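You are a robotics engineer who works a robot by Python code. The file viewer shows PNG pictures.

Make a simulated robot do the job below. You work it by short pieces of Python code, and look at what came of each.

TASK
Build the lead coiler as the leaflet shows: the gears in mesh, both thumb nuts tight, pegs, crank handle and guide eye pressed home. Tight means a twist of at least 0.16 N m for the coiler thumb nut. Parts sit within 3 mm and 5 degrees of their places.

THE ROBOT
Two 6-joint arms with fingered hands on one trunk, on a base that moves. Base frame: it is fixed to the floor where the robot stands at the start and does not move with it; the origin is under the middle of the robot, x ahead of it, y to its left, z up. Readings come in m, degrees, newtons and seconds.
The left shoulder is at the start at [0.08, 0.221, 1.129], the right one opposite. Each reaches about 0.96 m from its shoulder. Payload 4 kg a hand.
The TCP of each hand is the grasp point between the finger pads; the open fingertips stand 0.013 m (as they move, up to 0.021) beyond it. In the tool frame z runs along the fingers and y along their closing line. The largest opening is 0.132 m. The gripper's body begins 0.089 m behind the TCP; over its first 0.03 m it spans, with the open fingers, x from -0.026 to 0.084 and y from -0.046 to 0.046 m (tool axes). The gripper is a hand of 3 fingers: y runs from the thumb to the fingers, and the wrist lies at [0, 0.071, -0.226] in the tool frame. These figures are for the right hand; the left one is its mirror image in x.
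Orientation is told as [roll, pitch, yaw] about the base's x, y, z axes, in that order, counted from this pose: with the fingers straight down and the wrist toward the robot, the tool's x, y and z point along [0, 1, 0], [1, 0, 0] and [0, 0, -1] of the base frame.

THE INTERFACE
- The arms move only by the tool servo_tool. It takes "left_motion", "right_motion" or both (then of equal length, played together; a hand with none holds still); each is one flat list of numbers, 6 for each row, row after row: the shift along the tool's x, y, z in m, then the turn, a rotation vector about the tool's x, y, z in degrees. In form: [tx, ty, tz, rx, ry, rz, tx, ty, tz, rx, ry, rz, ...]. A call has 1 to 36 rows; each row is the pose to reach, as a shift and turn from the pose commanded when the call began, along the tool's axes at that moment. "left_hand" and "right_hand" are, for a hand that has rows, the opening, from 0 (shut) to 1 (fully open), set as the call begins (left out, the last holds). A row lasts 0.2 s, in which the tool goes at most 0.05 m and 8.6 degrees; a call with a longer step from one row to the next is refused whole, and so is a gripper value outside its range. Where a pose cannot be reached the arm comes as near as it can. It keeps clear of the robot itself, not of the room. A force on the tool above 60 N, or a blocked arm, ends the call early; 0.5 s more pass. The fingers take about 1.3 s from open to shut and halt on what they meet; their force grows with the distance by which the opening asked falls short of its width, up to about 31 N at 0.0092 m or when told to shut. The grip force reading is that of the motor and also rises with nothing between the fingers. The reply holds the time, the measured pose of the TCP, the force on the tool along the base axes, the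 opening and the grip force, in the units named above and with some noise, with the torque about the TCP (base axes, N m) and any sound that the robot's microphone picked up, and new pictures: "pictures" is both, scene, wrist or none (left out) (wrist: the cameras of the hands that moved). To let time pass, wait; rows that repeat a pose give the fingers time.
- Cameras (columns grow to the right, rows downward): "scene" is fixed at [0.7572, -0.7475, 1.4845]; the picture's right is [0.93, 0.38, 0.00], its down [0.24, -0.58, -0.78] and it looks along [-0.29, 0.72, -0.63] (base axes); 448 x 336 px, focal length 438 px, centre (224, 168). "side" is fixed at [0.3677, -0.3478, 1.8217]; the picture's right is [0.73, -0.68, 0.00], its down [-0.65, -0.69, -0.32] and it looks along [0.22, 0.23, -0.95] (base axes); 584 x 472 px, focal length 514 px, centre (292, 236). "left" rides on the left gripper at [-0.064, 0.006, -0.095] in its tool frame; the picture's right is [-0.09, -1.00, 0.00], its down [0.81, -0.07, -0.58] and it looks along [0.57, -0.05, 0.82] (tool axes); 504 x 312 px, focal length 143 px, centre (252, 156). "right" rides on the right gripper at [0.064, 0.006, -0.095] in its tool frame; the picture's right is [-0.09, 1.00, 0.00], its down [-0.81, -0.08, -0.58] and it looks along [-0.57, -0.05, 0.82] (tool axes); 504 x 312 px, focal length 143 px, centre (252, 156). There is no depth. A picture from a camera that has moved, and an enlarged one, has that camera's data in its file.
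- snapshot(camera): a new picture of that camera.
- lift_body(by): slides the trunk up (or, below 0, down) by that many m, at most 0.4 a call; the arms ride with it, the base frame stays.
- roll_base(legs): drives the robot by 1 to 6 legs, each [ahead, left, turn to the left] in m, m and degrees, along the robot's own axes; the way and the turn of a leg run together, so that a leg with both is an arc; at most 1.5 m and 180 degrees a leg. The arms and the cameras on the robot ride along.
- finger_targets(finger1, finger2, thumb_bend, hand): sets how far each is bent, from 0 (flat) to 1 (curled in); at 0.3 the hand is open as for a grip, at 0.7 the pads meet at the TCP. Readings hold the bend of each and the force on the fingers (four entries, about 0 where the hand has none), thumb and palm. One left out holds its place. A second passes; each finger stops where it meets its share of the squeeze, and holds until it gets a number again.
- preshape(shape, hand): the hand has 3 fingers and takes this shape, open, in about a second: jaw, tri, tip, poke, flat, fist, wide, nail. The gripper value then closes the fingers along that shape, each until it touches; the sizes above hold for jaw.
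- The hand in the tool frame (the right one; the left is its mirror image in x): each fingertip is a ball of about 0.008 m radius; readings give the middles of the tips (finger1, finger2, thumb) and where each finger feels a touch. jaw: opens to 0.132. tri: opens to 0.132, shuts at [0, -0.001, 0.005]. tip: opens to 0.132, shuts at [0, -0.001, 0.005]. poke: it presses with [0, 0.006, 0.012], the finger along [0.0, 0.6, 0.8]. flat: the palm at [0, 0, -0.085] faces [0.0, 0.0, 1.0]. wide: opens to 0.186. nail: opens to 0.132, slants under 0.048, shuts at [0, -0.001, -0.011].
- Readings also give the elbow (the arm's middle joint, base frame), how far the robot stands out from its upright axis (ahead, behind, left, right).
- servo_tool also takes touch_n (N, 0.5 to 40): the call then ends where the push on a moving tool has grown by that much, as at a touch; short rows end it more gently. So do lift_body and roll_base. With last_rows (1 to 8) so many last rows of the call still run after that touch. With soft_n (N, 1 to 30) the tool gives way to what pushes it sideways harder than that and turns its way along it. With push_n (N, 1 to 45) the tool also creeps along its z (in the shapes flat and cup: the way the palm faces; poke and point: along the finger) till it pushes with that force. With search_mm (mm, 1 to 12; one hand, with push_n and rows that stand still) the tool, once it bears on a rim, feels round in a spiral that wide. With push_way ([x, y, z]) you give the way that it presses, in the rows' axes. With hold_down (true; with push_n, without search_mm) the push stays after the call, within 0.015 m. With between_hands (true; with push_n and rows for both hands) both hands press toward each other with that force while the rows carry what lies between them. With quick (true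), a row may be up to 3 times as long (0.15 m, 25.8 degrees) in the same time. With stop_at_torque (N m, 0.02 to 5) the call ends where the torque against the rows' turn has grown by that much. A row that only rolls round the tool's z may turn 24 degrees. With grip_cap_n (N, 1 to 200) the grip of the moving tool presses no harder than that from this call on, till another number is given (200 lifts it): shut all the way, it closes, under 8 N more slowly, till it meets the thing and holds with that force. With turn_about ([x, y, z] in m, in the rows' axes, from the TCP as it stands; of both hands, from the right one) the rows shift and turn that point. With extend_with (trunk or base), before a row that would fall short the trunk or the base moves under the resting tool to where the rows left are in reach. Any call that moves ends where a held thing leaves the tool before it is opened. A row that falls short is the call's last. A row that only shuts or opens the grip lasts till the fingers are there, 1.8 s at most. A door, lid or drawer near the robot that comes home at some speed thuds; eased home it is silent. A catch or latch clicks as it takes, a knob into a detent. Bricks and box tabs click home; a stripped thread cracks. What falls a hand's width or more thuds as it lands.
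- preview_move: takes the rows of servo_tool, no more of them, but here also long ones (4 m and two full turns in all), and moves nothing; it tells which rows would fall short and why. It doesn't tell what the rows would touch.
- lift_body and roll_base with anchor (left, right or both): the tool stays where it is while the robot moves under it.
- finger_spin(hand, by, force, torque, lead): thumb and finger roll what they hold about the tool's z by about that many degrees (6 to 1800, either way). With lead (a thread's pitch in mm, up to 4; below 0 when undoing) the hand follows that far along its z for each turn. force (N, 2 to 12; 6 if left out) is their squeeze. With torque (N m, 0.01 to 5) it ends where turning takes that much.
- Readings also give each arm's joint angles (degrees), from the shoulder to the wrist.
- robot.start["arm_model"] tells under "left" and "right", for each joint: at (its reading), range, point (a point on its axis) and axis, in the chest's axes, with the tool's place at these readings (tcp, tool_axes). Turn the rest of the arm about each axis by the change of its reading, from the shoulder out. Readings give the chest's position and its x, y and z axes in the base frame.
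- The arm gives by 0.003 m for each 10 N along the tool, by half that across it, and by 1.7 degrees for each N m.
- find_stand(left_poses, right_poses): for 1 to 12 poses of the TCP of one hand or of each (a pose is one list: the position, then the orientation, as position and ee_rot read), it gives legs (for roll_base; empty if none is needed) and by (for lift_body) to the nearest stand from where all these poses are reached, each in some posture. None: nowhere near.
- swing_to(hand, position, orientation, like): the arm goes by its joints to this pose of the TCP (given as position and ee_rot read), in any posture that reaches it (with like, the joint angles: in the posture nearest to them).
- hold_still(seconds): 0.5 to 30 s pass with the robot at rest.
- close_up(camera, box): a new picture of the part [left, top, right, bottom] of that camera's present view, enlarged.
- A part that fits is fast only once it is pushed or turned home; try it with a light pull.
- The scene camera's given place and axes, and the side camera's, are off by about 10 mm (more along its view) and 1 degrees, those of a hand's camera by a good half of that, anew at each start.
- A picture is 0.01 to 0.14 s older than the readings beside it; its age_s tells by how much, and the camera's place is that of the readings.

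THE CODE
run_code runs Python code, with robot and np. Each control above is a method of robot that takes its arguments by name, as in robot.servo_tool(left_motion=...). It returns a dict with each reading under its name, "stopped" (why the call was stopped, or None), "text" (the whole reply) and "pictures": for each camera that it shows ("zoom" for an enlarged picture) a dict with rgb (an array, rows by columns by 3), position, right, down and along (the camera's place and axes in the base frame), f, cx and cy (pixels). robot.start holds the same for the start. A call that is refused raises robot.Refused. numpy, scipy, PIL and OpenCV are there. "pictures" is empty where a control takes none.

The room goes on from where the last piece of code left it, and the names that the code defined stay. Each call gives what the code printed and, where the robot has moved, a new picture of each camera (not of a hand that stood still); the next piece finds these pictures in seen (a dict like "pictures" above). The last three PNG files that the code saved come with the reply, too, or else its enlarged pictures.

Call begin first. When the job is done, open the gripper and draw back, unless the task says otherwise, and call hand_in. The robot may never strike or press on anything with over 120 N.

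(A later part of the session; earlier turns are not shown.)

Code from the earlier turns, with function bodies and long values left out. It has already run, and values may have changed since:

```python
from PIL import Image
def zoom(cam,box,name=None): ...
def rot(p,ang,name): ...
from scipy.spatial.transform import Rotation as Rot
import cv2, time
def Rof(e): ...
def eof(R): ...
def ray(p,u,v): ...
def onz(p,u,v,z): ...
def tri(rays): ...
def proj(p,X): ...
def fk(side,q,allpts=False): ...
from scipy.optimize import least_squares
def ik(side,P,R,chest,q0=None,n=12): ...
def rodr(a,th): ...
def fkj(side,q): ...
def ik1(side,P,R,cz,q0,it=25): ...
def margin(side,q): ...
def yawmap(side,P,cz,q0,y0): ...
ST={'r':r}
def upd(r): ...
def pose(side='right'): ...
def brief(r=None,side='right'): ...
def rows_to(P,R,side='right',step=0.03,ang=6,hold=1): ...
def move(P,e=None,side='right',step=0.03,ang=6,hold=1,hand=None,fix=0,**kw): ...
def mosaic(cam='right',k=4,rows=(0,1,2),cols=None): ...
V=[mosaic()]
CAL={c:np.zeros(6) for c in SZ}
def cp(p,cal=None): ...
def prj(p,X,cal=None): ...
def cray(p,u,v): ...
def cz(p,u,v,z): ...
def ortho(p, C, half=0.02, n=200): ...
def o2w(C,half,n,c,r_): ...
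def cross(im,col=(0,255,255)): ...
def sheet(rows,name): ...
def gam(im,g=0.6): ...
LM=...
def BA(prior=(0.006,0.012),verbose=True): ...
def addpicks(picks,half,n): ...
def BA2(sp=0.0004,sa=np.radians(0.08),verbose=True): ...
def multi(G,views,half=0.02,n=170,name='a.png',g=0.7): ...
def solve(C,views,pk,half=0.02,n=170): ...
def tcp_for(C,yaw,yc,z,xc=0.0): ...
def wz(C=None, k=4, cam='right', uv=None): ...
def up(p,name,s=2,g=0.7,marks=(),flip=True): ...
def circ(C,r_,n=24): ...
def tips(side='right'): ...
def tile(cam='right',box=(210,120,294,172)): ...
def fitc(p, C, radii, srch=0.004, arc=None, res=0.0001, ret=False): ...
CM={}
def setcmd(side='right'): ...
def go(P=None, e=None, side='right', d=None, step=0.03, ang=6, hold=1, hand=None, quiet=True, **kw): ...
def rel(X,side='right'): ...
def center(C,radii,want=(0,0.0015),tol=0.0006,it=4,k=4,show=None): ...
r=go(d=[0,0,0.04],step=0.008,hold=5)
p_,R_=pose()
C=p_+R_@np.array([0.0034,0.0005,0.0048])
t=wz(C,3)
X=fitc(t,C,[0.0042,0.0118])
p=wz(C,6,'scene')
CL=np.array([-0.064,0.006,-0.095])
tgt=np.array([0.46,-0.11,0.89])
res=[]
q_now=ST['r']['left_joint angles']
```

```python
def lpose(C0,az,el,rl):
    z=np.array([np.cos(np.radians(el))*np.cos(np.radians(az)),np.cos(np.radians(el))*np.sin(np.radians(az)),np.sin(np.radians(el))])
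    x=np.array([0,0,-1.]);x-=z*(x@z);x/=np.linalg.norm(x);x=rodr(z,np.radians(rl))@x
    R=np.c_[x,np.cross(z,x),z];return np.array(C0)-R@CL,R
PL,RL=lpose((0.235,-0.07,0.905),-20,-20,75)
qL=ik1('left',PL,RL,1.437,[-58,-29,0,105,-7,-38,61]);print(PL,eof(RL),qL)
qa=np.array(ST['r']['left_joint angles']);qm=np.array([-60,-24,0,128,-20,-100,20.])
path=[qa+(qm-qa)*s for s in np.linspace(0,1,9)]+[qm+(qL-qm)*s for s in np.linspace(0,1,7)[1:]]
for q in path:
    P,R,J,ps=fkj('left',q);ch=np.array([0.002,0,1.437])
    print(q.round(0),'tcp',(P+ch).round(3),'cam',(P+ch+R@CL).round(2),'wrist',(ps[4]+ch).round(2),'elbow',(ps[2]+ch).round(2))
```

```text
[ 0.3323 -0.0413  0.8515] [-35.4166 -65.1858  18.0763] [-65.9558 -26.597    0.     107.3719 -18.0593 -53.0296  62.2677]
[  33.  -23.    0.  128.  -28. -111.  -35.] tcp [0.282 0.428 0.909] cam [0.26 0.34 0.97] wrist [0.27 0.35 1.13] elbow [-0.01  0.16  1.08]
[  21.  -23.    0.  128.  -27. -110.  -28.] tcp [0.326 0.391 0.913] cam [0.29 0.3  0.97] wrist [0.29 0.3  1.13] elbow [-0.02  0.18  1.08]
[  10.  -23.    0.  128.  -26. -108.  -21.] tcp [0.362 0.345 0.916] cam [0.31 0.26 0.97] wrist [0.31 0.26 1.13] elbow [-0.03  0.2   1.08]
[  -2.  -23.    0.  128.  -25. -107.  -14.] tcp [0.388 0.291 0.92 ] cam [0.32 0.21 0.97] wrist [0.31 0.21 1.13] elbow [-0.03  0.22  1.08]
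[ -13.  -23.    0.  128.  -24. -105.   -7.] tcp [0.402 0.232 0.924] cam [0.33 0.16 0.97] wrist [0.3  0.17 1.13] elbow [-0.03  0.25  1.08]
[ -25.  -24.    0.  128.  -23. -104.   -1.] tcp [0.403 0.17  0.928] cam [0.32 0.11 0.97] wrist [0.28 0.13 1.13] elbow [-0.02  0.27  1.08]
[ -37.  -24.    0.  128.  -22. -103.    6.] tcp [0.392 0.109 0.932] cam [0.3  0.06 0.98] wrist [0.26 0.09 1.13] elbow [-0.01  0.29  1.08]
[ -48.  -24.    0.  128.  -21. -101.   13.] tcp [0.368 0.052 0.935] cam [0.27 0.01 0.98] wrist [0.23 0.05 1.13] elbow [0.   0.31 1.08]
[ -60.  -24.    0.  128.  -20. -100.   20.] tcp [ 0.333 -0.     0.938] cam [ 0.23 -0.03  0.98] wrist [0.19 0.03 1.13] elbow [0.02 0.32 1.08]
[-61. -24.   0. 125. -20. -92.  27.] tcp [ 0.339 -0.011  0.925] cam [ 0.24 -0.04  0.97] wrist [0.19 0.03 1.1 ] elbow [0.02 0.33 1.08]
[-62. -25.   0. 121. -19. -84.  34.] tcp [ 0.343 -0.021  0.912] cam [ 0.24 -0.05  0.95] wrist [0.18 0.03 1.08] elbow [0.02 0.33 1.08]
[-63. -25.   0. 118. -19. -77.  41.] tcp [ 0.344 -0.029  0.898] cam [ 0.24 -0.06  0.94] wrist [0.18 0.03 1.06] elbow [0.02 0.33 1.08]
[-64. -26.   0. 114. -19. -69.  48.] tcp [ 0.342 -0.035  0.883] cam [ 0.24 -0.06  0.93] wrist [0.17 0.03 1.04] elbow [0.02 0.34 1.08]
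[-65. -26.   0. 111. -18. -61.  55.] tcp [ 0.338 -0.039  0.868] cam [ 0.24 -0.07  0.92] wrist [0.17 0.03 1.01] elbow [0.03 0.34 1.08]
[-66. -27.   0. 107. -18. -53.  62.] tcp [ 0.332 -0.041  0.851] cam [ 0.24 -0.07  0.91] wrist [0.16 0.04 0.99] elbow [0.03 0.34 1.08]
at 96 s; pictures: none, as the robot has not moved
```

```python
def joint_rows(side,qs,chz=None):
    P0,R0_,_,_=fkj(side,qs[0]);rows=[]
    for q in qs[1:]:
        P,R,_,_=fkj(side,q);rows.append(np.r_[R0_.T@(P-P0),Rot.from_matrix(R0_.T@R).as_rotvec(degrees=True)])
    return np.concatenate(rows).tolist()
qs=[qa+(qm-qa)*s for s in np.linspace(0,1,31)]
rows=joint_rows('left',qs)
print(robot.preview_move(left_motion=rows)['text'])
r=upd(robot.servo_tool(left_motion=rows,touch_n=8));brief(r,'left');print(r['left_joint angles'])
```

```text
left hand would fall short: row 5 (row 5: the arm would meet the robot's body; short by 0.009 m and 1.0 degrees; another posture of the arm reaches the last pose; with extend_with the robot looks for a place from which the rows are in reach)
left fingertips at the last pose, as now bent (base frame): [[0.336, -0.021, 0.943], [0.349, -0.002, 0.95], [0.328, 0.008, 0.921]]
l P [0.3301, 0.3861, 0.9124] e [24.0, -23.1, -11.7] F [0.1, -0.3, -1.0] T [0.02, -0.02, -0.02] w 0.0186 gf 0.1 stop None {}
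[20.3, -23.2, 0.0, 128.2, -27.2, -109.4, -27.3]
at 99 s; pictures: scene, left, side
```

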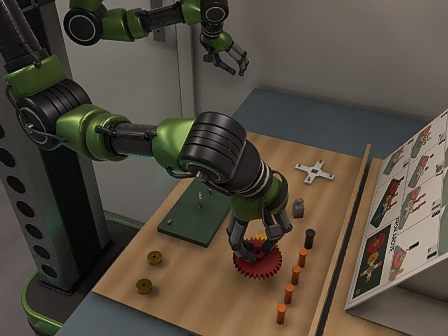

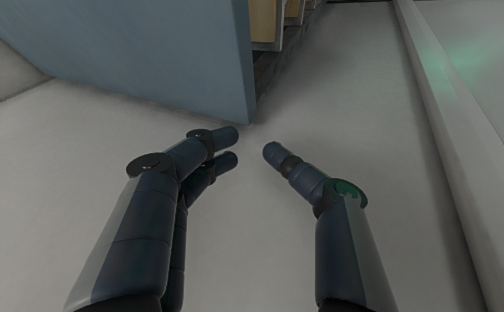

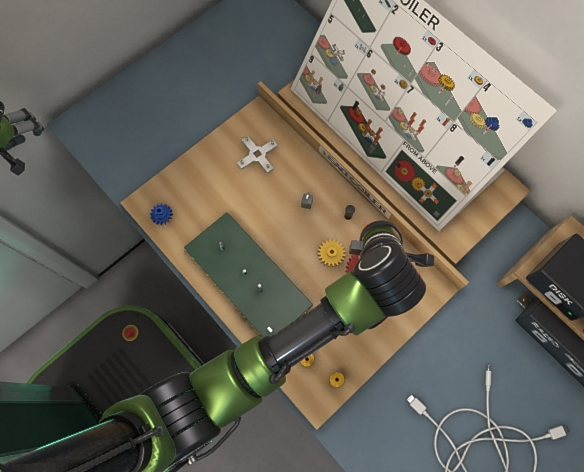

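```python
qa=np.array(ST['r']['left_joint angles'])
def jpath(ws,ns):
    qs=[np.array(ws[0],float)]
    for a,b,n in zip(ws[:-1],ws[1:],ns):
        a=np.array(a,float);b=np.array(b,float);qs+=[a+(b-a)*s for s in np.linspace(0,1,n+1)[1:]]
    return qs
for q2 in (-18,-12,-5):
    w1=[20,q2,0,125,-27,-109,-27];w2=[-62,q2,0,125,-20,-100,20]
    qs=jpath([qa,w1,w2,qL],[4,22,10])
    print(q2,robot.preview_move(left_motion=joint_rows('left',qs))['text'])
    print(np.array([fkj('left',q)[0]+[0,0,1.437] for q in qs[::4]]).round(2).tolist())
```

```text
-18 every row is in reach
left fingertips at the last pose, as now bent (base frame): [[0.341, -0.052, 0.868], [0.347, -0.03, 0.862], [0.329, -0.045, 0.833]]
[[0.33, 0.39, 0.91], [0.37, 0.4, 0.92], [0.41, 0.33, 0.92], [0.44, 0.24, 0.93], [0.44, 0.15, 0.94], [0.42, 0.07, 0.94], [0.37, -0.01, 0.95], [0.35, -0.05, 0.93], [0.35, -0.05, 0.89], [0.33, -0.04, 0.85]]
-12 every row is in reach
left fingertips at the last pose, as now bent (base frame): [[0.341, -0.052, 0.868], [0.347, -0.03, 0.862], [0.329, -0.045, 0.833]]
[[0.33, 0.39, 0.91], [0.41, 0.42, 0.96], [0.46, 0.33, 0.96], [0.49, 0.23, 0.97], [0.48, 0.13, 0.98], [0.46, 0.03, 0.98], [0.4, -0.05, 0.99], [0.37, -0.09, 0.96], [0.36, -0.07, 0.91], [0.33, -0.04, 0.85]]
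-5 every row is in reach
left fingertips at the last pose, as now bent (base frame): [[0.341, -0.052, 0.868], [0.347, -0.03, 0.862], [0.329, -0.045, 0.833]]
[[0.33, 0.39, 0.91], [0.47, 0.44, 1.01], [0.52, 0.34, 1.01], [0.54, 0.23, 1.02], [0.53, 0.11, 1.03], [0.5, 0.0, 1.04], [0.43, -0.1, 1.04], [0.39, -0.13, 1.01], [0.37, -0.1, 0.93], [0.33, -0.04, 0.85]]
at 99 s; pictures: scene, side
```

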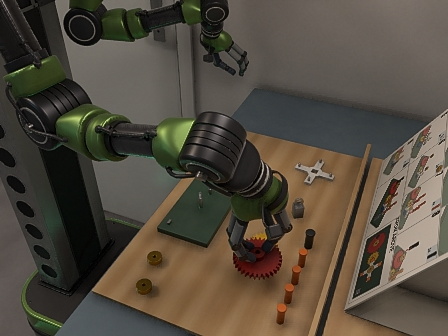

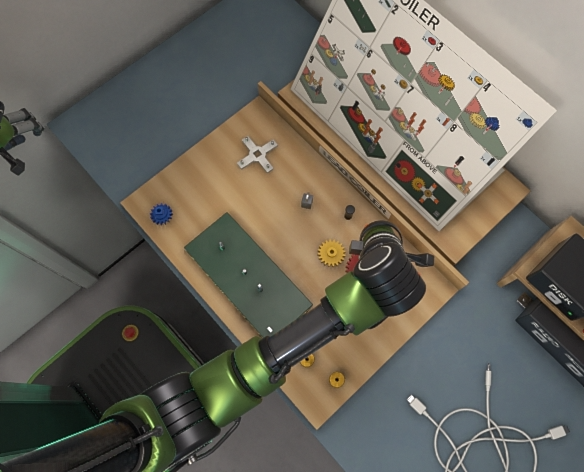

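```python
w1=[20,-16,0,125,-27,-109,-27];w2=[-64,-17,0,125,-20,-100,20]
qs=jpath([qa,w1,w2,qL],[4,22,10]);rows=joint_rows('left',qs)
tx=robot.preview_move(left_motion=rows)['text'];print(tx)
if tx.startswith('every row'):
    r=upd(robot.servo_tool(left_motion=rows));brief(r,'left');print(r['left_joint angles']);brief(r)
    setcmd('left')
    L=wz(np.array([0.46,-0.11,0.89]),3,'left');up(L,'a.png',flip=False,marks=[LM['axR'],LM['axY'],LM['axB'],LM['stud']])
```

```text
every row is in reach
left fingertips at the last pose, as now bent (base frame): [[0.341, -0.052, 0.868], [0.347, -0.03, 0.862], [0.329, -0.045, 0.833]]
l P [0.3336, -0.043, 0.8512] e [-35.7, -65.0, 18.1] F [0.3, 0.9, -0.2] T [0.0, -0.03, -0.02] w 0.0186 gf 0.0 stop None {}
[-65.7, -26.7, 0.0, 107.4, -17.8, -52.7, 61.8]
r P [0.6186, -0.2717, 0.9284] e [0.0, 0.5, -140.0] F [-0.1, -0.4, -0.3] T [-0.01, 0.0, -0.03] w 0.014 gf 14.7 stop None {}
at 107 s; pictures: scene, left, side, a.png
```

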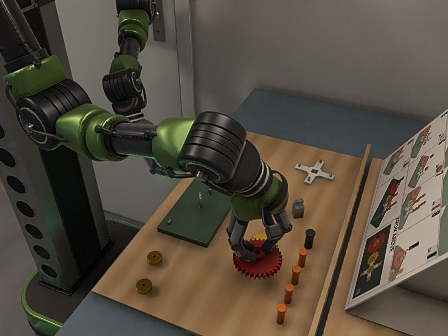

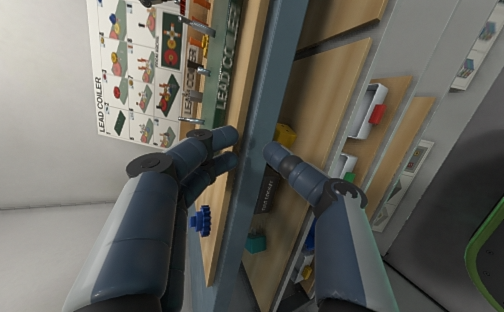

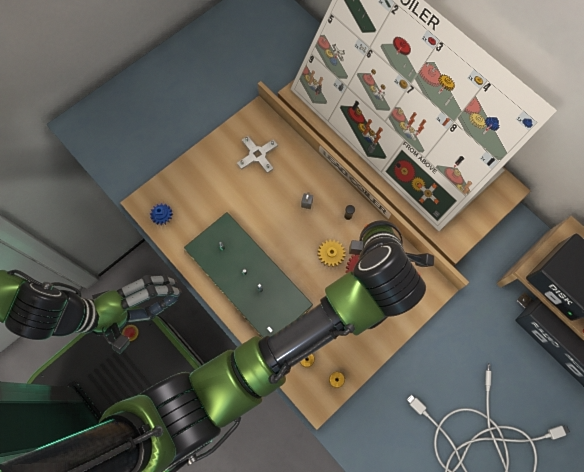

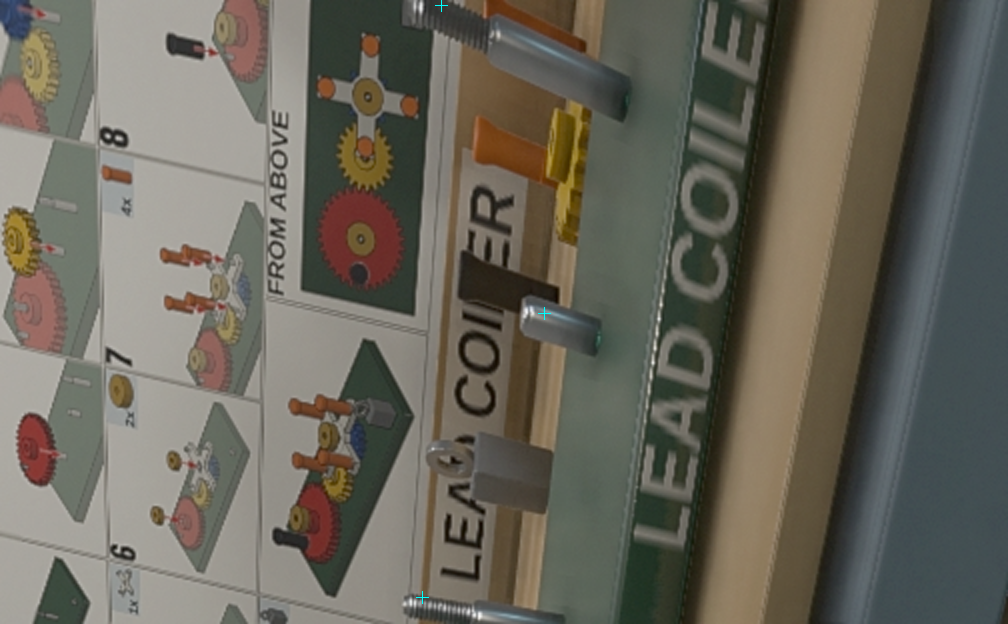

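```python
PL,RL=lpose((0.24,-0.075,0.908),-42,-15,80)
q=ik1('left',PL,RL,1.437,ST['r']['left_joint angles']);print(PL,q)
tx=robot.preview_move(left_motion=rows_to(PL,RL,'left'))['text'];print(tx)
if tx.startswith('every row'):
    go(PL,RL,side='left',hand=0.8,hold=3);brief(side='left');print(tips('left'))
def elev(p,C,hw=0.04,hh=0.03,res=0.0001):
    # upright view on the plane x = C[0]; right = -y, up = +z
    w=int(2*hw/res);h=int(2*hh/res)
    gy=(np.arange(w)+.5-w/2)*res;gz=(np.arange(h)+.5-h/2)*res
    X=np.stack([np.full((h,w),C[0]),C[1]-gy[None,:]+0*gz[:,None],C[2]-gz[:,None]+0*gy[None,:]],-1)
    uv=(prj(p,X)-.5).astype(np.float32)
    return cv2.remap(p['rgb'],uv[...,0],uv[...,1],cv2.INTER_CUBIC)
L=wz(np.array([0.46,-0.12,0.89]),2,'left')
Image.fromarray(gam(elev(L,[0.46,-0.12,0.895],0.14,0.06,0.00028),.8)).save('a.png')
```

```text
[ 0.3464 -0.0874  0.867 ] [-52.8634 -25.1423   0.     106.4308   0.1659 -45.4138  16.4663]
every row is in reach
left fingertips at the last pose, as now bent (base frame): [[0.347, -0.099, 0.884], [0.362, -0.081, 0.88], [0.343, -0.088, 0.849]]
l P [0.3463, -0.0861, 0.8674] e [-31.5, -72.1, -8.8] F [-0.19, -0.02, 0.08] T [-0.08, 0.02, 0.02] w 0.1043 gf 0.0 stop None {}
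[[ 0.3611 -0.1012  0.9249]
 [ 0.3754 -0.0837  0.9212]
 [ 0.3297 -0.0856  0.807 ]]
at 109 s; pictures: scene, left, side, a.png
```

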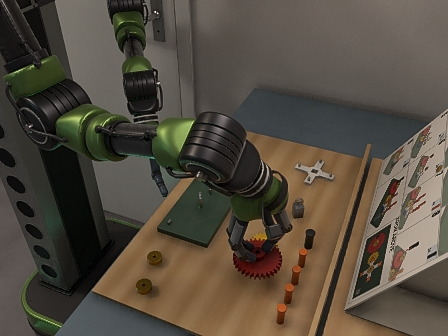

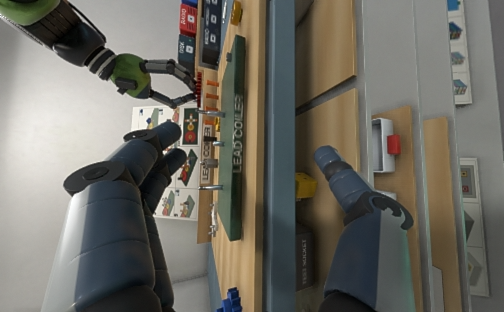

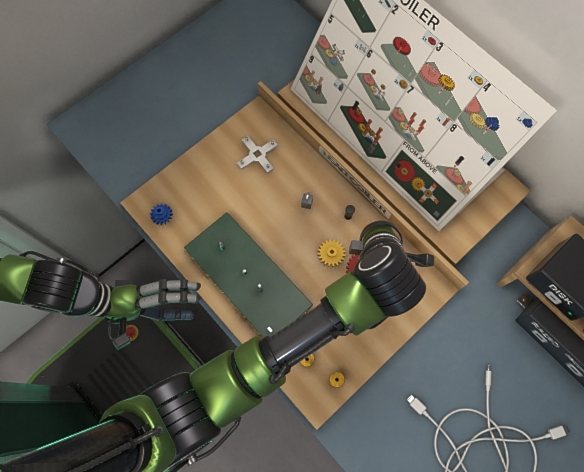

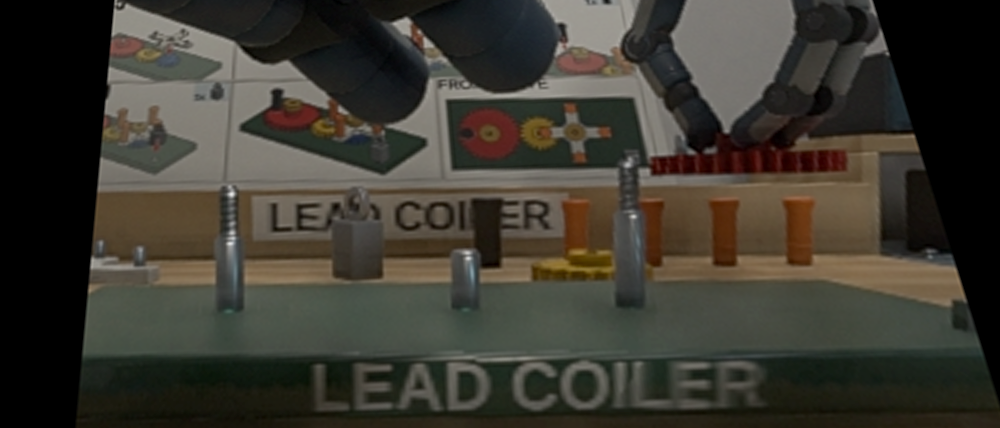

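```python
go(side='left',d=[-0.02,0.0,0],hand=1.0,hold=4);brief(side='left');print(tips('left'))
ML=mosaic('left',6,rows=(0,1,2,3,4),cols=(2,))
KP={'axR':LM['axR'],'axY':LM['axY'],'axB':LM['axB'],'axRb':LM['axR']*[1,1,0]+[0,0,0.8657],'axBb':LM['axB']*[1,1,0]+[0,0,0.8657],'handle':LM['handle'],'peg1':LM['peg1'],'peg3':LM['peg3'],'peg4':LM['peg4'],'c1':np.array([0.4034,-0.2426,0.8657]),'c2':np.array([0.4076,0.0049,0.8657]),'stud':LM['stud']}
ims=[cross(gam(elev(ML,C,0.0125,0.0125,0.0001),.7)) for C in KP.values()]
sheet([ims[:4],ims[4:8],ims[8:]],'a.png')
```

```text
l P [0.3258, -0.0848, 0.867] e [-31.5, -72.2, -8.7] F [-0.24, 0.07, -0.3] T [0.01, -0.01, 0.01] w 0.1323 gf 0.0 stop None {}
[[ 0.3438 -0.1003  0.9377]
 [ 0.3594 -0.0815  0.9344]
 [ 0.3056 -0.0839  0.7947]]
at 110 s; pictures: scene, left, side, a.png
```

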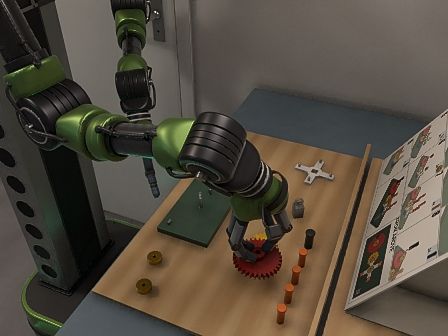

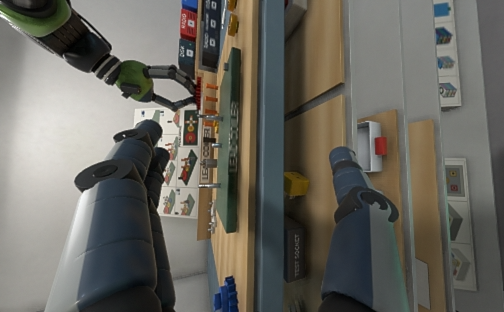

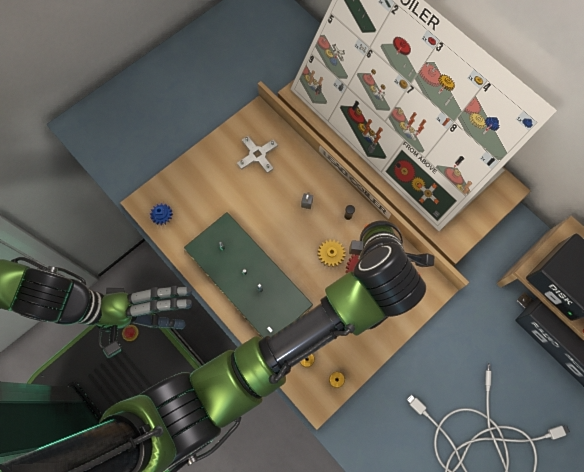

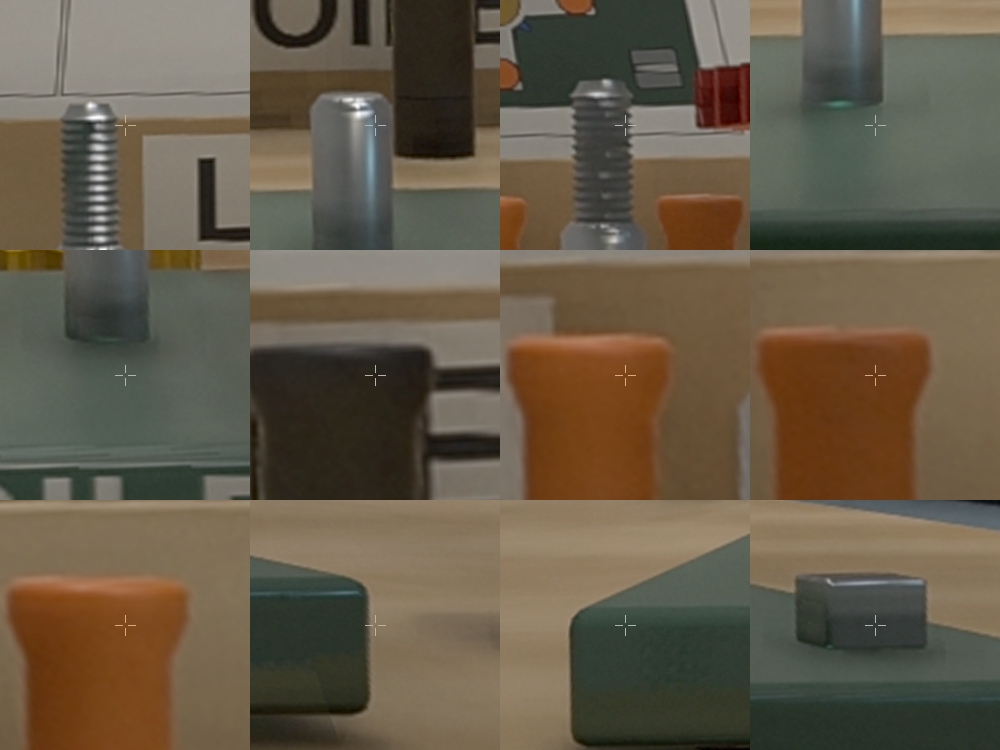

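```python
pk={'axR':(89,101),'axY':(102,92),'axB':(102,80),'axRb':(93,101),'axBb':(107,86),'handle':(91,95),'peg1':(89,86),'peg3':(94,79),'peg4':(98,78),'c1':(116,81),'c2':(73,107),'stud':(112,75)}
uvs={k:prj(ML,KP[k]+np.array([0,-(c-125)*1e-4,-(r_-125)*1e-4])) for k,(c,r_) in pk.items()}
def f(x): return np.r_[np.concatenate([prj(ML,KP[k],x)-uvs[k] for k in pk]),x[:3]/0.006,x[3:]/0.012]
s=least_squares(f,np.zeros(6),x_scale=1e-3);print(s.x[:3]*1000,np.degrees(s.x[3:]));print(s.fun[:-6].reshape(-1,2).round(1).T)
CAL['left']=s.x
o,R=cp(ML);LFIX=dict(position=o,right=R[:,0],down=R[:,1],along=R[:,2]);print(o)
def lview(C,k=6):
    # the left hand stands still: use its calibrated pose, not the noisy reading
    p=dict(LFIX,f=142.8,cx=252,cy=156,cam='raw');uv=prj(p,C);W,H=504,312
    l=float(np.clip(uv[0]-W/k/2,0,W-W/k));t=float(np.clip(uv[1]-H/k/2,0,H-H/k))
    z=robot.close_up(camera='left',box=[l,t,l+W/k,t+H/k])['pictures']['zoom']
    return dict(z,cam='raw',**LFIX)
def lshow(C,name='l.png',hw=0.04,hh=0.03,res=0.0001,k=6,vy=(),hz=(),g=0.7):
    L=lview(C,k);im=gam(elev(L,C,hw,hh,res),g);h,w=im.shape[:2]
    for y in vy:
        c=int(round(w/2-(y-C[1])/res-.5))
        for a in range(0,h,12): cv2.line(im,(c,a),(c,a+2),(0,255,255),1)
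    for z in hz:
        c=int(round(h/2-(z-C[2])/res-.5))
        for a in range(0,w,12): cv2.line(im,(a,c),(a+2,c),(0,255,255),1)
    for z in np.arange(np.ceil((C[2]-hh)/.005)*.005,C[2]+hh,.005):
        c=int(round(h/2-(z-C[2])/res-.5));cv2.line(im,(0,c),(8,c),(255,255,0),1);cv2.putText(im,'%d'%round(z*1000),(10,c+4),0,0.35,(255,255,0))
    if name: Image.fromarray(im).save(name)
    return im
# carry the red gear over its axle
p_,R_=pose();hubT=np.array([0.00234,-0.00026,0.0048])
go(d=[0,0,0.015],step=0.01)
yaw=-131;R=Rof([0,0,yaw]);P=np.array([*LM['axR'][:2],0.94])-R@hubT;P[2]=0.945
go(P,[0,0,yaw],step=0.02,hold=2);brief()
P[2]=0.9008+0.018+0.0048+0.005
go(P,step=0.005,hold=3);brief()
lshow(LM['axR']+[0,0,0.005],'a.png',hw=0.05,k=4,vy=[LM['axR'][1]],hz=[LM['axR'][2]])
```

```text
[ 2.8422 -2.1521  4.6877] [-0.0056 -0.1738  0.6498]
[[-2.2 -0.3  1.4 -0.1  0.9 -0.3  0.5  0.1 -0.6 -1.1 -0.2  1.9]
 [ 1.3  1.9  1.2  1.3  1.2  0.6 -0.3 -0.   0.3 -2.2 -3.2 -0.5]]
[ 0.2223 -0.0767  0.9022]
r P [0.4594, -0.0459, 0.9438] e [0.2, 0.1, -131.0] F [-0.11, 0.75, -0.61] T [-0.01, 0.02, 0.01] w 0.0143 gf 14.9 stop None {}
r P [0.4602, -0.0462, 0.9284] e [0.1, 0.1, -131.0] F [0.28, 0.2, -0.46] T [-0.01, 0.0, 0.02] w 0.0143 gf 15.3 stop None {}
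at 116 s; pictures: scene, right, side, a.png
```

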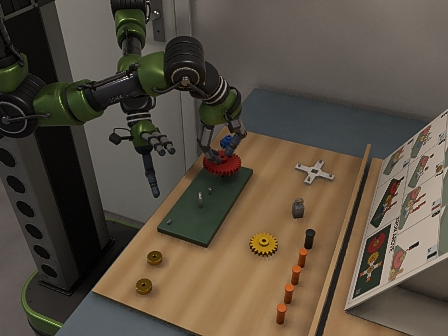

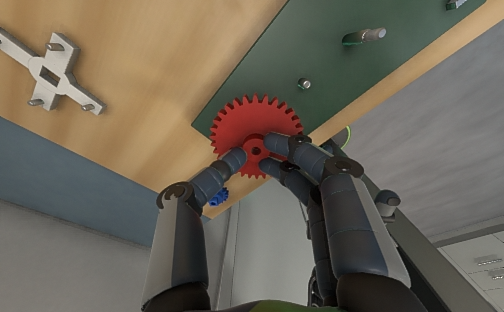

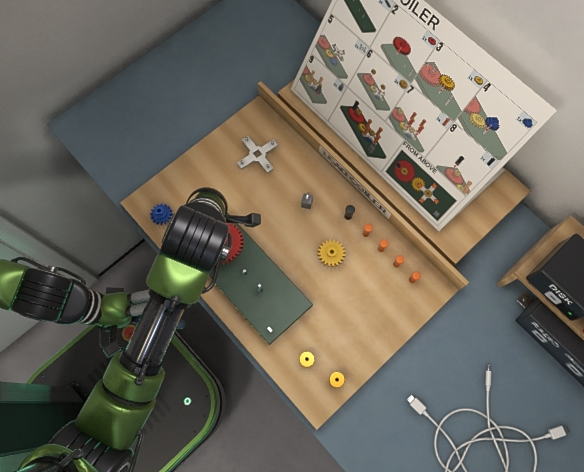

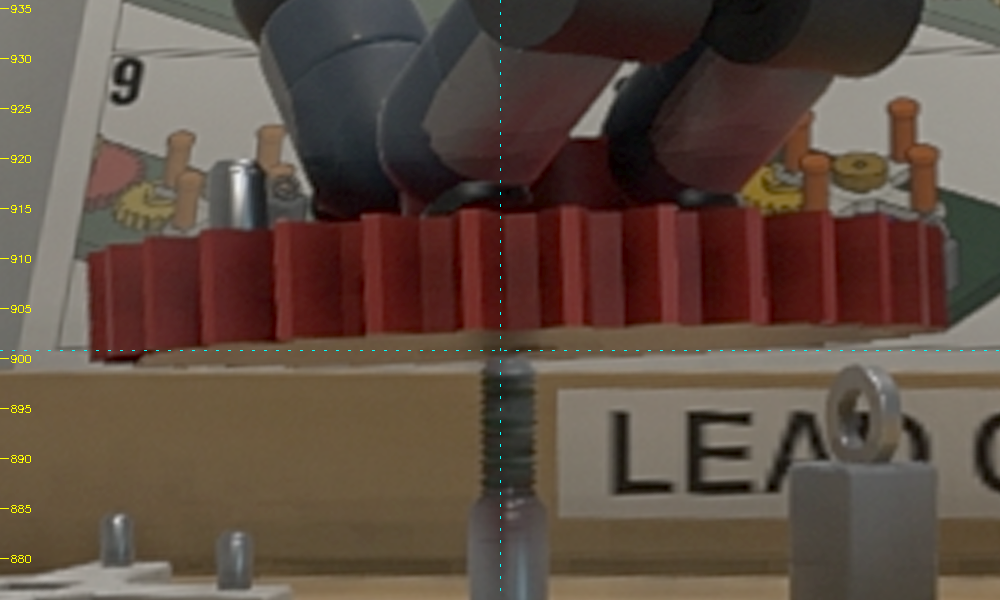

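```python
def tilt(rx,ry,below,rz=0,lift=0.0,side='right'):
    p0,r0=CM[side];Q=Rot.from_rotvec([rx,ry,rz],degrees=True).as_matrix();c=p0+r0@np.array(below)
    return go(c+Q@(p0-c)+[0,0,lift],Q@r0,hold=3,side=side)
tilt(1.9,-2.3,[0.001,0,0.025],lift=0.001);brief()
def refshift(names,rads,k=4):
    out=[]
    for n,r_ in zip(names,rads):
        t=wz(LM[n],k);X=fitc(t,LM[n],r_,srch=0.003);out.append(X-LM[n]);print(n,(X-LM[n])*1000)
        ims.append(cross(gam(ortho(t,X,0.008,200))))
    return np.array(out)
ims=[]
sh=refshift(['axY','axB'],[[0.003],[0.002]])
p_,R_=pose();C=p_+R_@np.array([0.001,0,0.007])
t=wz(C,4);X=fitc(t,C,[0.0042,0.0116]);print('hub',X,rel(X)*1000,'to axle',(X-LM['axR'])*1000);ims.append(cross(gam(ortho(t,X,0.014,200))))
sheet([ims],'b.png')
_=lshow(LM['axR']+[0,0,0.005],'a.png',hw=0.05,k=4,vy=[LM['axR'][1]],hz=[LM['axR'][2]])
```

```text
r P [0.4581, -0.0461, 0.9288] e [0.1, 3.1, -130.9] F [-0.04, 0.23, -0.48] T [0.0, 0.0, 0.01] w 0.0143 gf 14.9 stop None {}
axY [0.5 0.  0. ]
axB [ 0.4 -0.5  0. ]
hub [ 0.4606 -0.0479  0.9218] [3.0504 0.076  6.9995] to axle [-0.1407 -0.8423 20.9812]
at 117 s; pictures: scene, right, side, b.png, a.png
```

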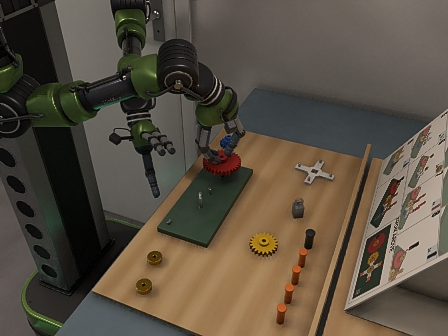

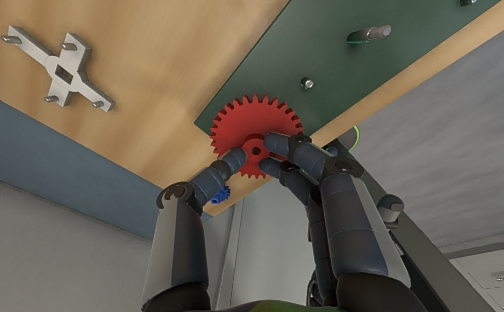

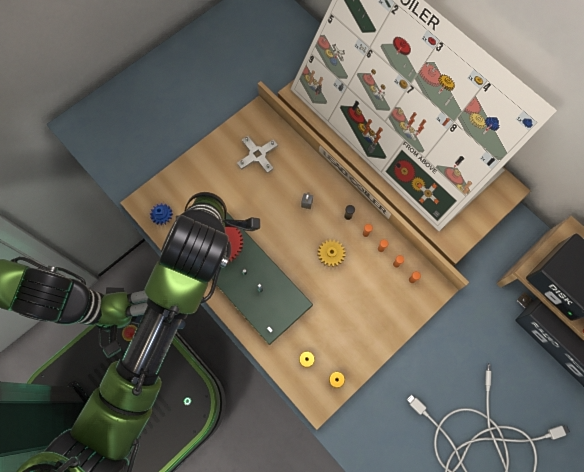

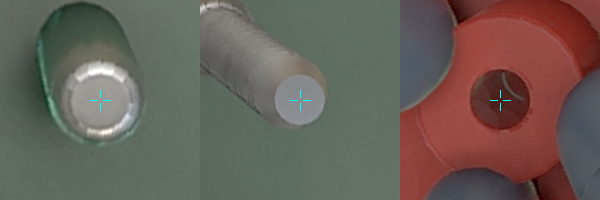

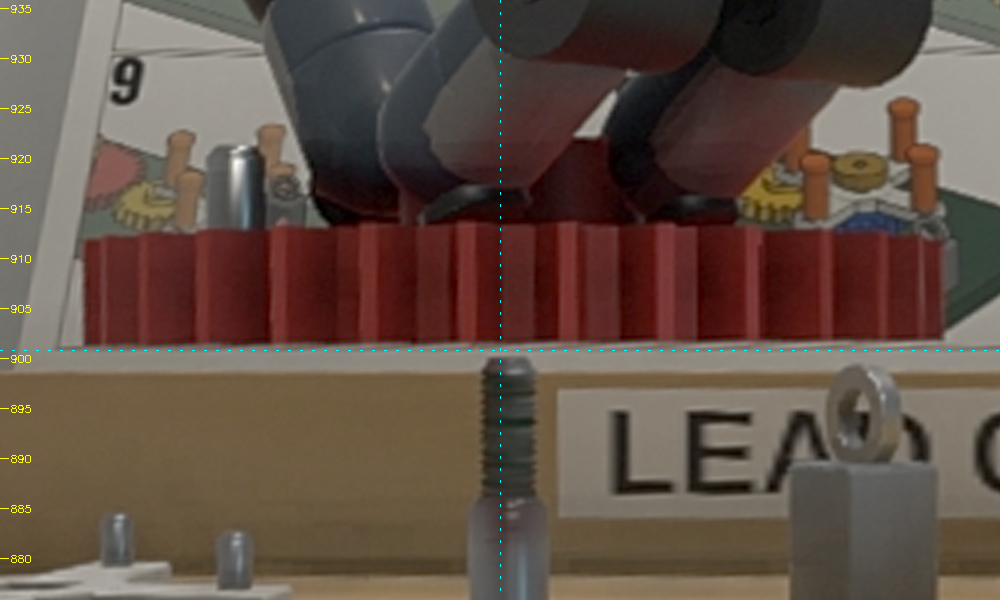

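```python
go(d=[0.0005,0.0005,0])
r=go(d=[0,0,-0.013],step=0.001,touch_n=3);brief()
if not r['stopped']:
    r=go(d=[0,0,-0.026],step=0.001,touch_n=4);brief()
_=lshow(LM['axR']+[0,0,-0.01],'a.png',hw=0.05,k=4,vy=[LM['axR'][1]],hz=[0.8657])
```

```text
r P [0.4585, -0.0455, 0.9165] e [0.1, 3.1, -131.0] F [0.7, -0.6, -0.8] T [0.01, -0.01, 0.03] w 0.0143 gf 15.3 stop None {}
r P [0.4574, -0.0451, 0.8913] e [0.3, 3.2, -130.9] F [-0.6, 0.6, 3.5] T [-0.03, 0.02, -0.02] w 0.0144 gf 15.8 stop None {}
at 126 s; pictures: scene, right, side, a.png
```

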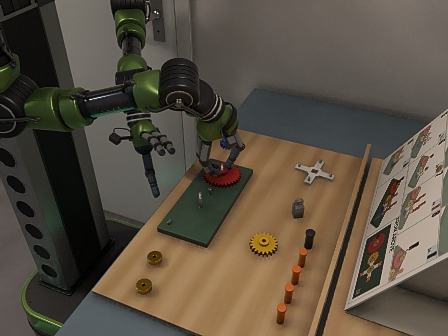

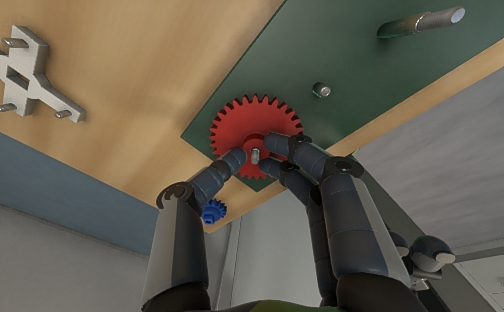

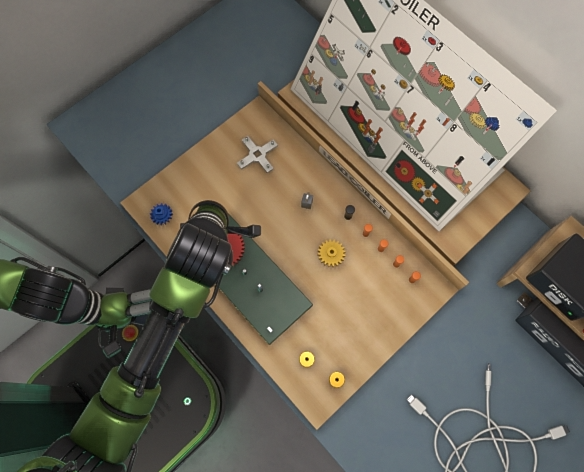

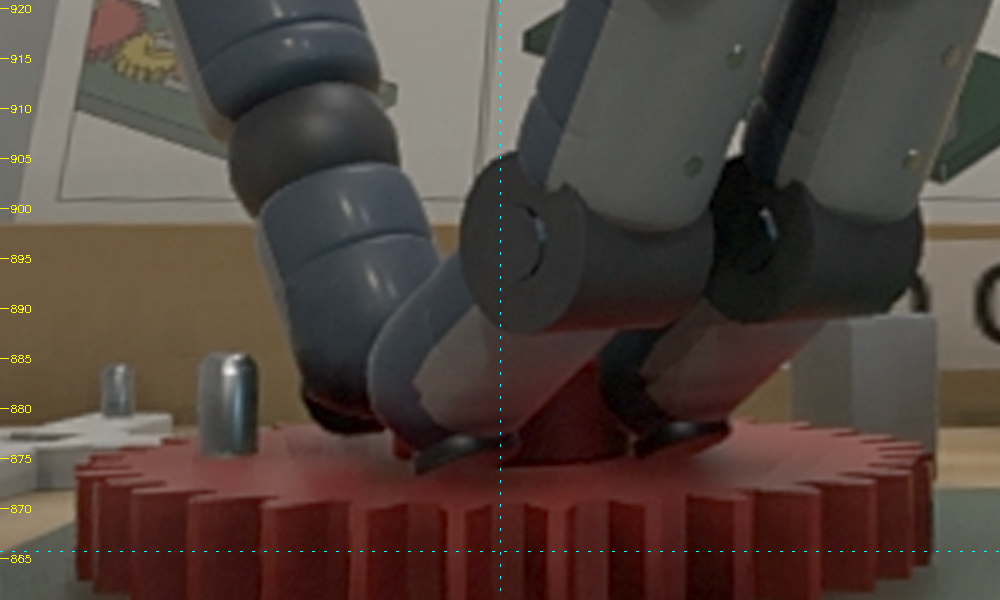

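```python
go(d=[0,0,0.0008])
go(hand=0.28,hold=5);brief()
go(d=[0,0,0.05],step=0.01)
go([0.49,-0.085,0.95],[0,0,-131],hold=3);brief()
vR=mosaic()
Image.fromarray(gam(ortho(vR,np.array([0.46,-0.09,0.8757]),0.1,1000))).save('a.png')
_=lshow(LM['axR']+[0,0,-0.015],'b.png',hw=0.05,k=4,vy=[LM['axR'][1]],hz=[0.8657])
```

```text
OFF by [-1.214   0.224   2.8424]
r P [0.4571, -0.0458, 0.8942] e [0.3, 2.7, -130.9] F [-0.02, -0.02, 5.86] T [-0.18, 0.23, 0.0] w 0.0375 gf 0.1 stop None {}
r P [0.4907, -0.0858, 0.9493] e [-0.1, 0.2, -131.1] F [0.04, -0.49, 0.33] T [-0.01, 0.03, -0.01] w 0.0386 gf 0.1 stop None {}
at 132 s; pictures: scene, right, side, a.png, b.png
```

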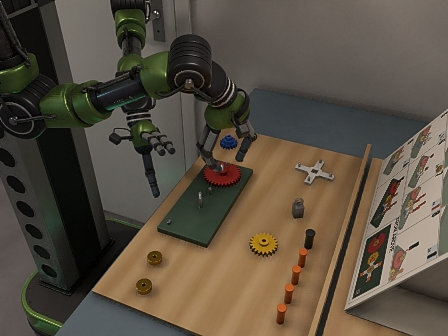

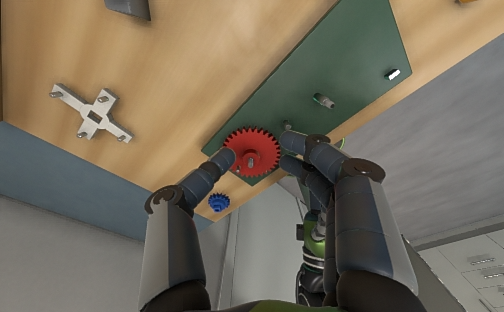

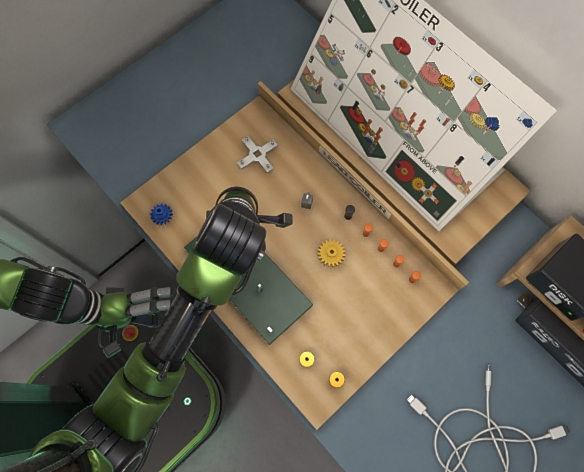

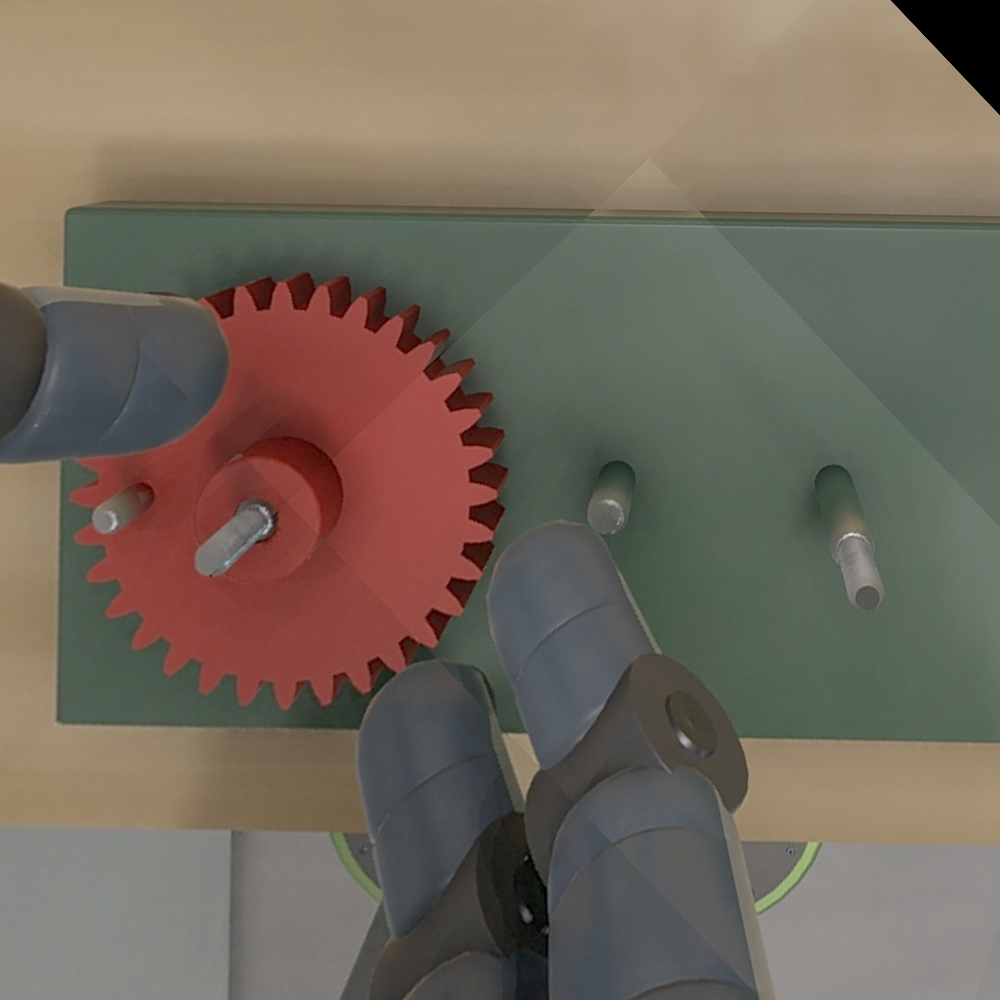

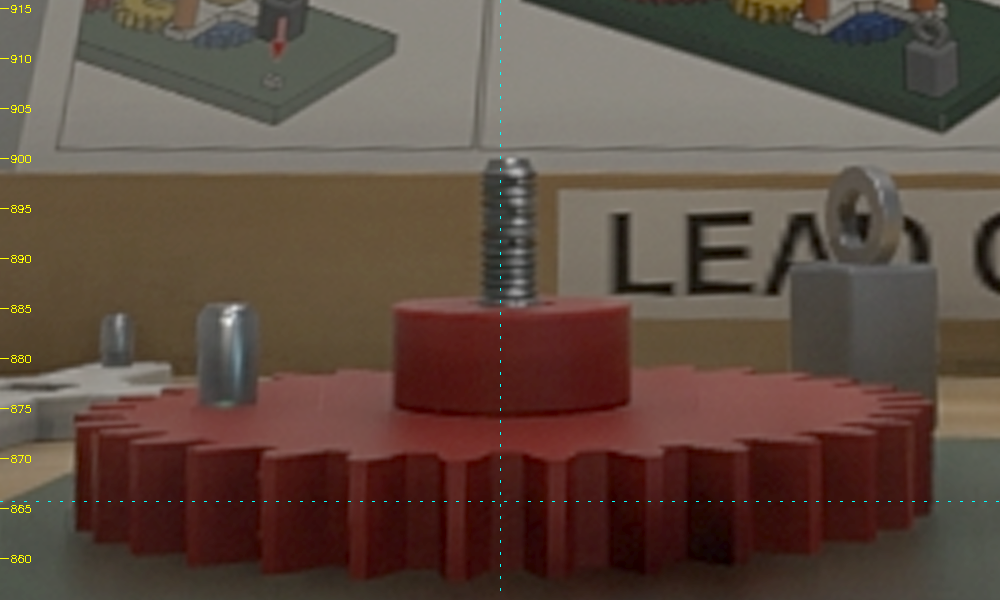

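```python
def samp(p,X):
    uv=(prj(p,X)-.5).astype(np.float32);return cv2.remap(p['rgb'],uv[...,0],uv[...,1],cv2.INTER_LINEAR).astype(float)
def colmask(c,kind):
    r_,g,b=c[...,0],c[...,1],c[...,2]
    if kind=='red': m=(r_>1.7*g)&(r_>1.7*b);val=r_
    if kind=='yel': m=(b<0.42*g)&(r_>g)&(r_<1.7*g);val=r_
    if kind=='blue': m=(b>1.6*r_)&(b>1.25*g);val=b
    return m,val
def phase(p,C,ro,kind,N=None,a0=0,a1=360):
    a=np.radians(np.arange(a0,a1,0.25));rr=np.linspace(ro-0.0035,ro-0.001,6)
    X=np.array(C)+np.stack([rr[:,None]*np.cos(a),rr[:,None]*np.sin(a),0*rr[:,None]*a],-1)
    m,val=colmask(samp(p,X),kind)
    Xi=np.array(C)+np.stack([(ro-0.007)*np.cos(a),(ro-0.007)*np.sin(a),0*a],-1)[None]
    mi,vi=colmask(samp(p,Xi),kind)
    s=(m&(np.abs(val/np.maximum(vi,1)-1)<0.2)&mi).mean(0);s=(s-s[mi[0]].mean())*mi[0]
    if N is None: N=max(range(12,45),key=lambda n:abs((s*np.exp(1j*n*a)).sum()))
    z=(s*np.exp(1j*N*a)).sum()/mi.sum()
    return N,np.degrees(np.angle(z))/N%(360/N),abs(z)
def toothmarks(C,ro,N,ph):
    a=np.radians(ph+np.arange(N)*360/N);return np.array(C)+ro*np.c_[np.cos(a),np.sin(a),0*a]
def oshow(p,C,half,n=600,pts=(),g=0.7):
    im=gam(ortho(p,np.array(C),half,n),g)
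    for X in pts:
        for x in np.atleast_2d(X): cv2.circle(im,(int(n/2-(x[1]-C[1])*n/2/half),int(n/2-(x[0]-C[0])*n/2/half)),2,(0,255,255),-1)
    return im
Cr=np.array([0.46+3*0.0002,-0.09+214*0.0002,0.8757]);print(Cr)
pr=phase(vR,Cr,0.0427,'red');print(pr)
Cy=LM['yel']*[1,1,0]+[0,0,0.8606]
for i in (1,2,3,4,9):print(i,phase(V[i],Cy,0.027,'yel'))
py=phase(V[3],Cy,0.027,'yel')
Cb=LM['blue']*[1,1,0]+[0,0,0.8606]
print(phase(vR,Cb,0.0225,'blue'),phase(V[5],Cb,0.0225,'blue'))
sheet([[oshow(vR,Cr,0.05,500,[toothmarks(Cr,0.0427,*pr[:2])]),oshow(V[3],Cy,0.035,500,[toothmarks(Cy,0.027,*py[:2])])]],'a.png')
for y in (-140,-145,-150): print(y,ik1('right',np.array([0.46,-0.112,0.88]),Rof([0,0,y]),1.437,ST['r']['right_joint angles']))
```

```text
[ 0.4606 -0.0472  0.8757]
(32, np.float64(0.4575420271431606), np.float64(0.2556797243738815))
1 (20, np.float64(16.38902838103634), np.float64(0.2949877538093934))
2 (20, np.float64(16.412178188118087), np.float64(0.29736067242361364))
3 (20, np.float64(16.336658034009385), np.float64(0.2811604011974076))
4 (20, np.float64(16.35559877676375), np.float64(0.28814119191797544))
9 (20, np.float64(16.447032793434552), np.float64(0.21870123934290855))
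(16, np.float64(3.437655854065036), np.float64(0.16182437529507723)) (17, np.float64(20.537415590522013), np.float64(0.07410776119606718))
-140 [-11.0277  -7.2934   0.     111.0525  19.5402 -68.7527 149.7011]
-145 [-11.9974  -7.7054   0.     111.4553  15.8615 -66.9805 155.6566]
-150 [-13.0051  -8.027    0.     111.7458  11.9405 -65.5518 161.8355]
at 132 s; pictures: a.png
```

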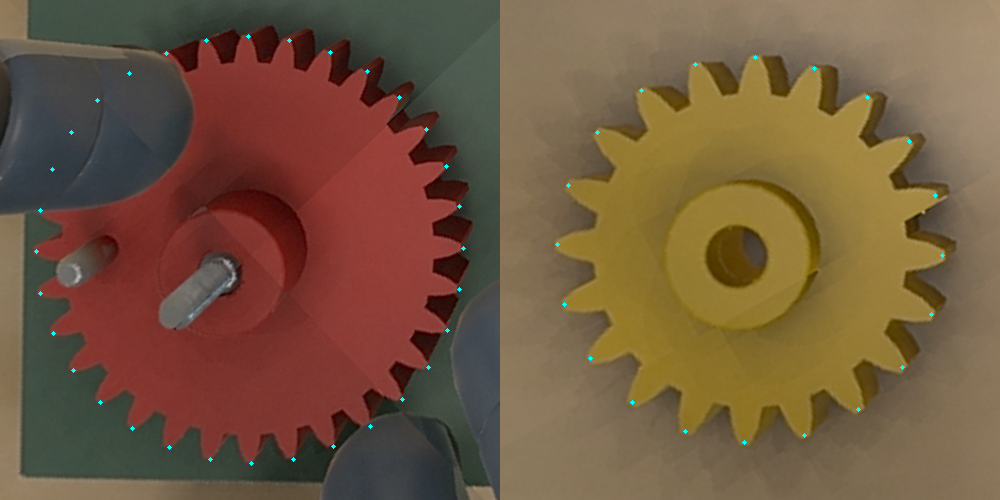

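```python
go(d=[0,0,0.01])
yaw=-154.6
print(ik1('right',tcp_for(LM['yel'],yaw,0.0006,0.865),Rof([0,0,yaw]),1.437,ST['r']['right_joint angles']))
go(tcp_for(LM['yel'],-145,0.0006,0.95),[0,0,-145],hand=0.52)
go(tcp_for(LM['yel'],yaw,0.0006,0.915),[0,0,yaw],hold=2);brief()
t=wz(LM['yel'],3);X,s=fitc(t,LM['yel'],[0.0042,0.0098],ret=True);print(X,s,rel(X)*1000)
up(t,'a.png',marks=[circ(X,0.0098)]+list(tips()))
```

```text
[  0.6348  12.9716   0.      84.9098  18.5972 -62.2594 150.5823]
r P [0.6096, -0.1954, 0.9146] e [0.1, 0.4, -154.5] F [-0.1, 0.11, -0.11] T [0.0, 0.01, 0.01] w 0.0675 gf 0.0 stop None {}
[ 0.6098 -0.1944  0.8665] 0.7372590076208181 [-0.8834 -0.2293 48.0523]
at 135 s; pictures: scene, right, side, a.png
```

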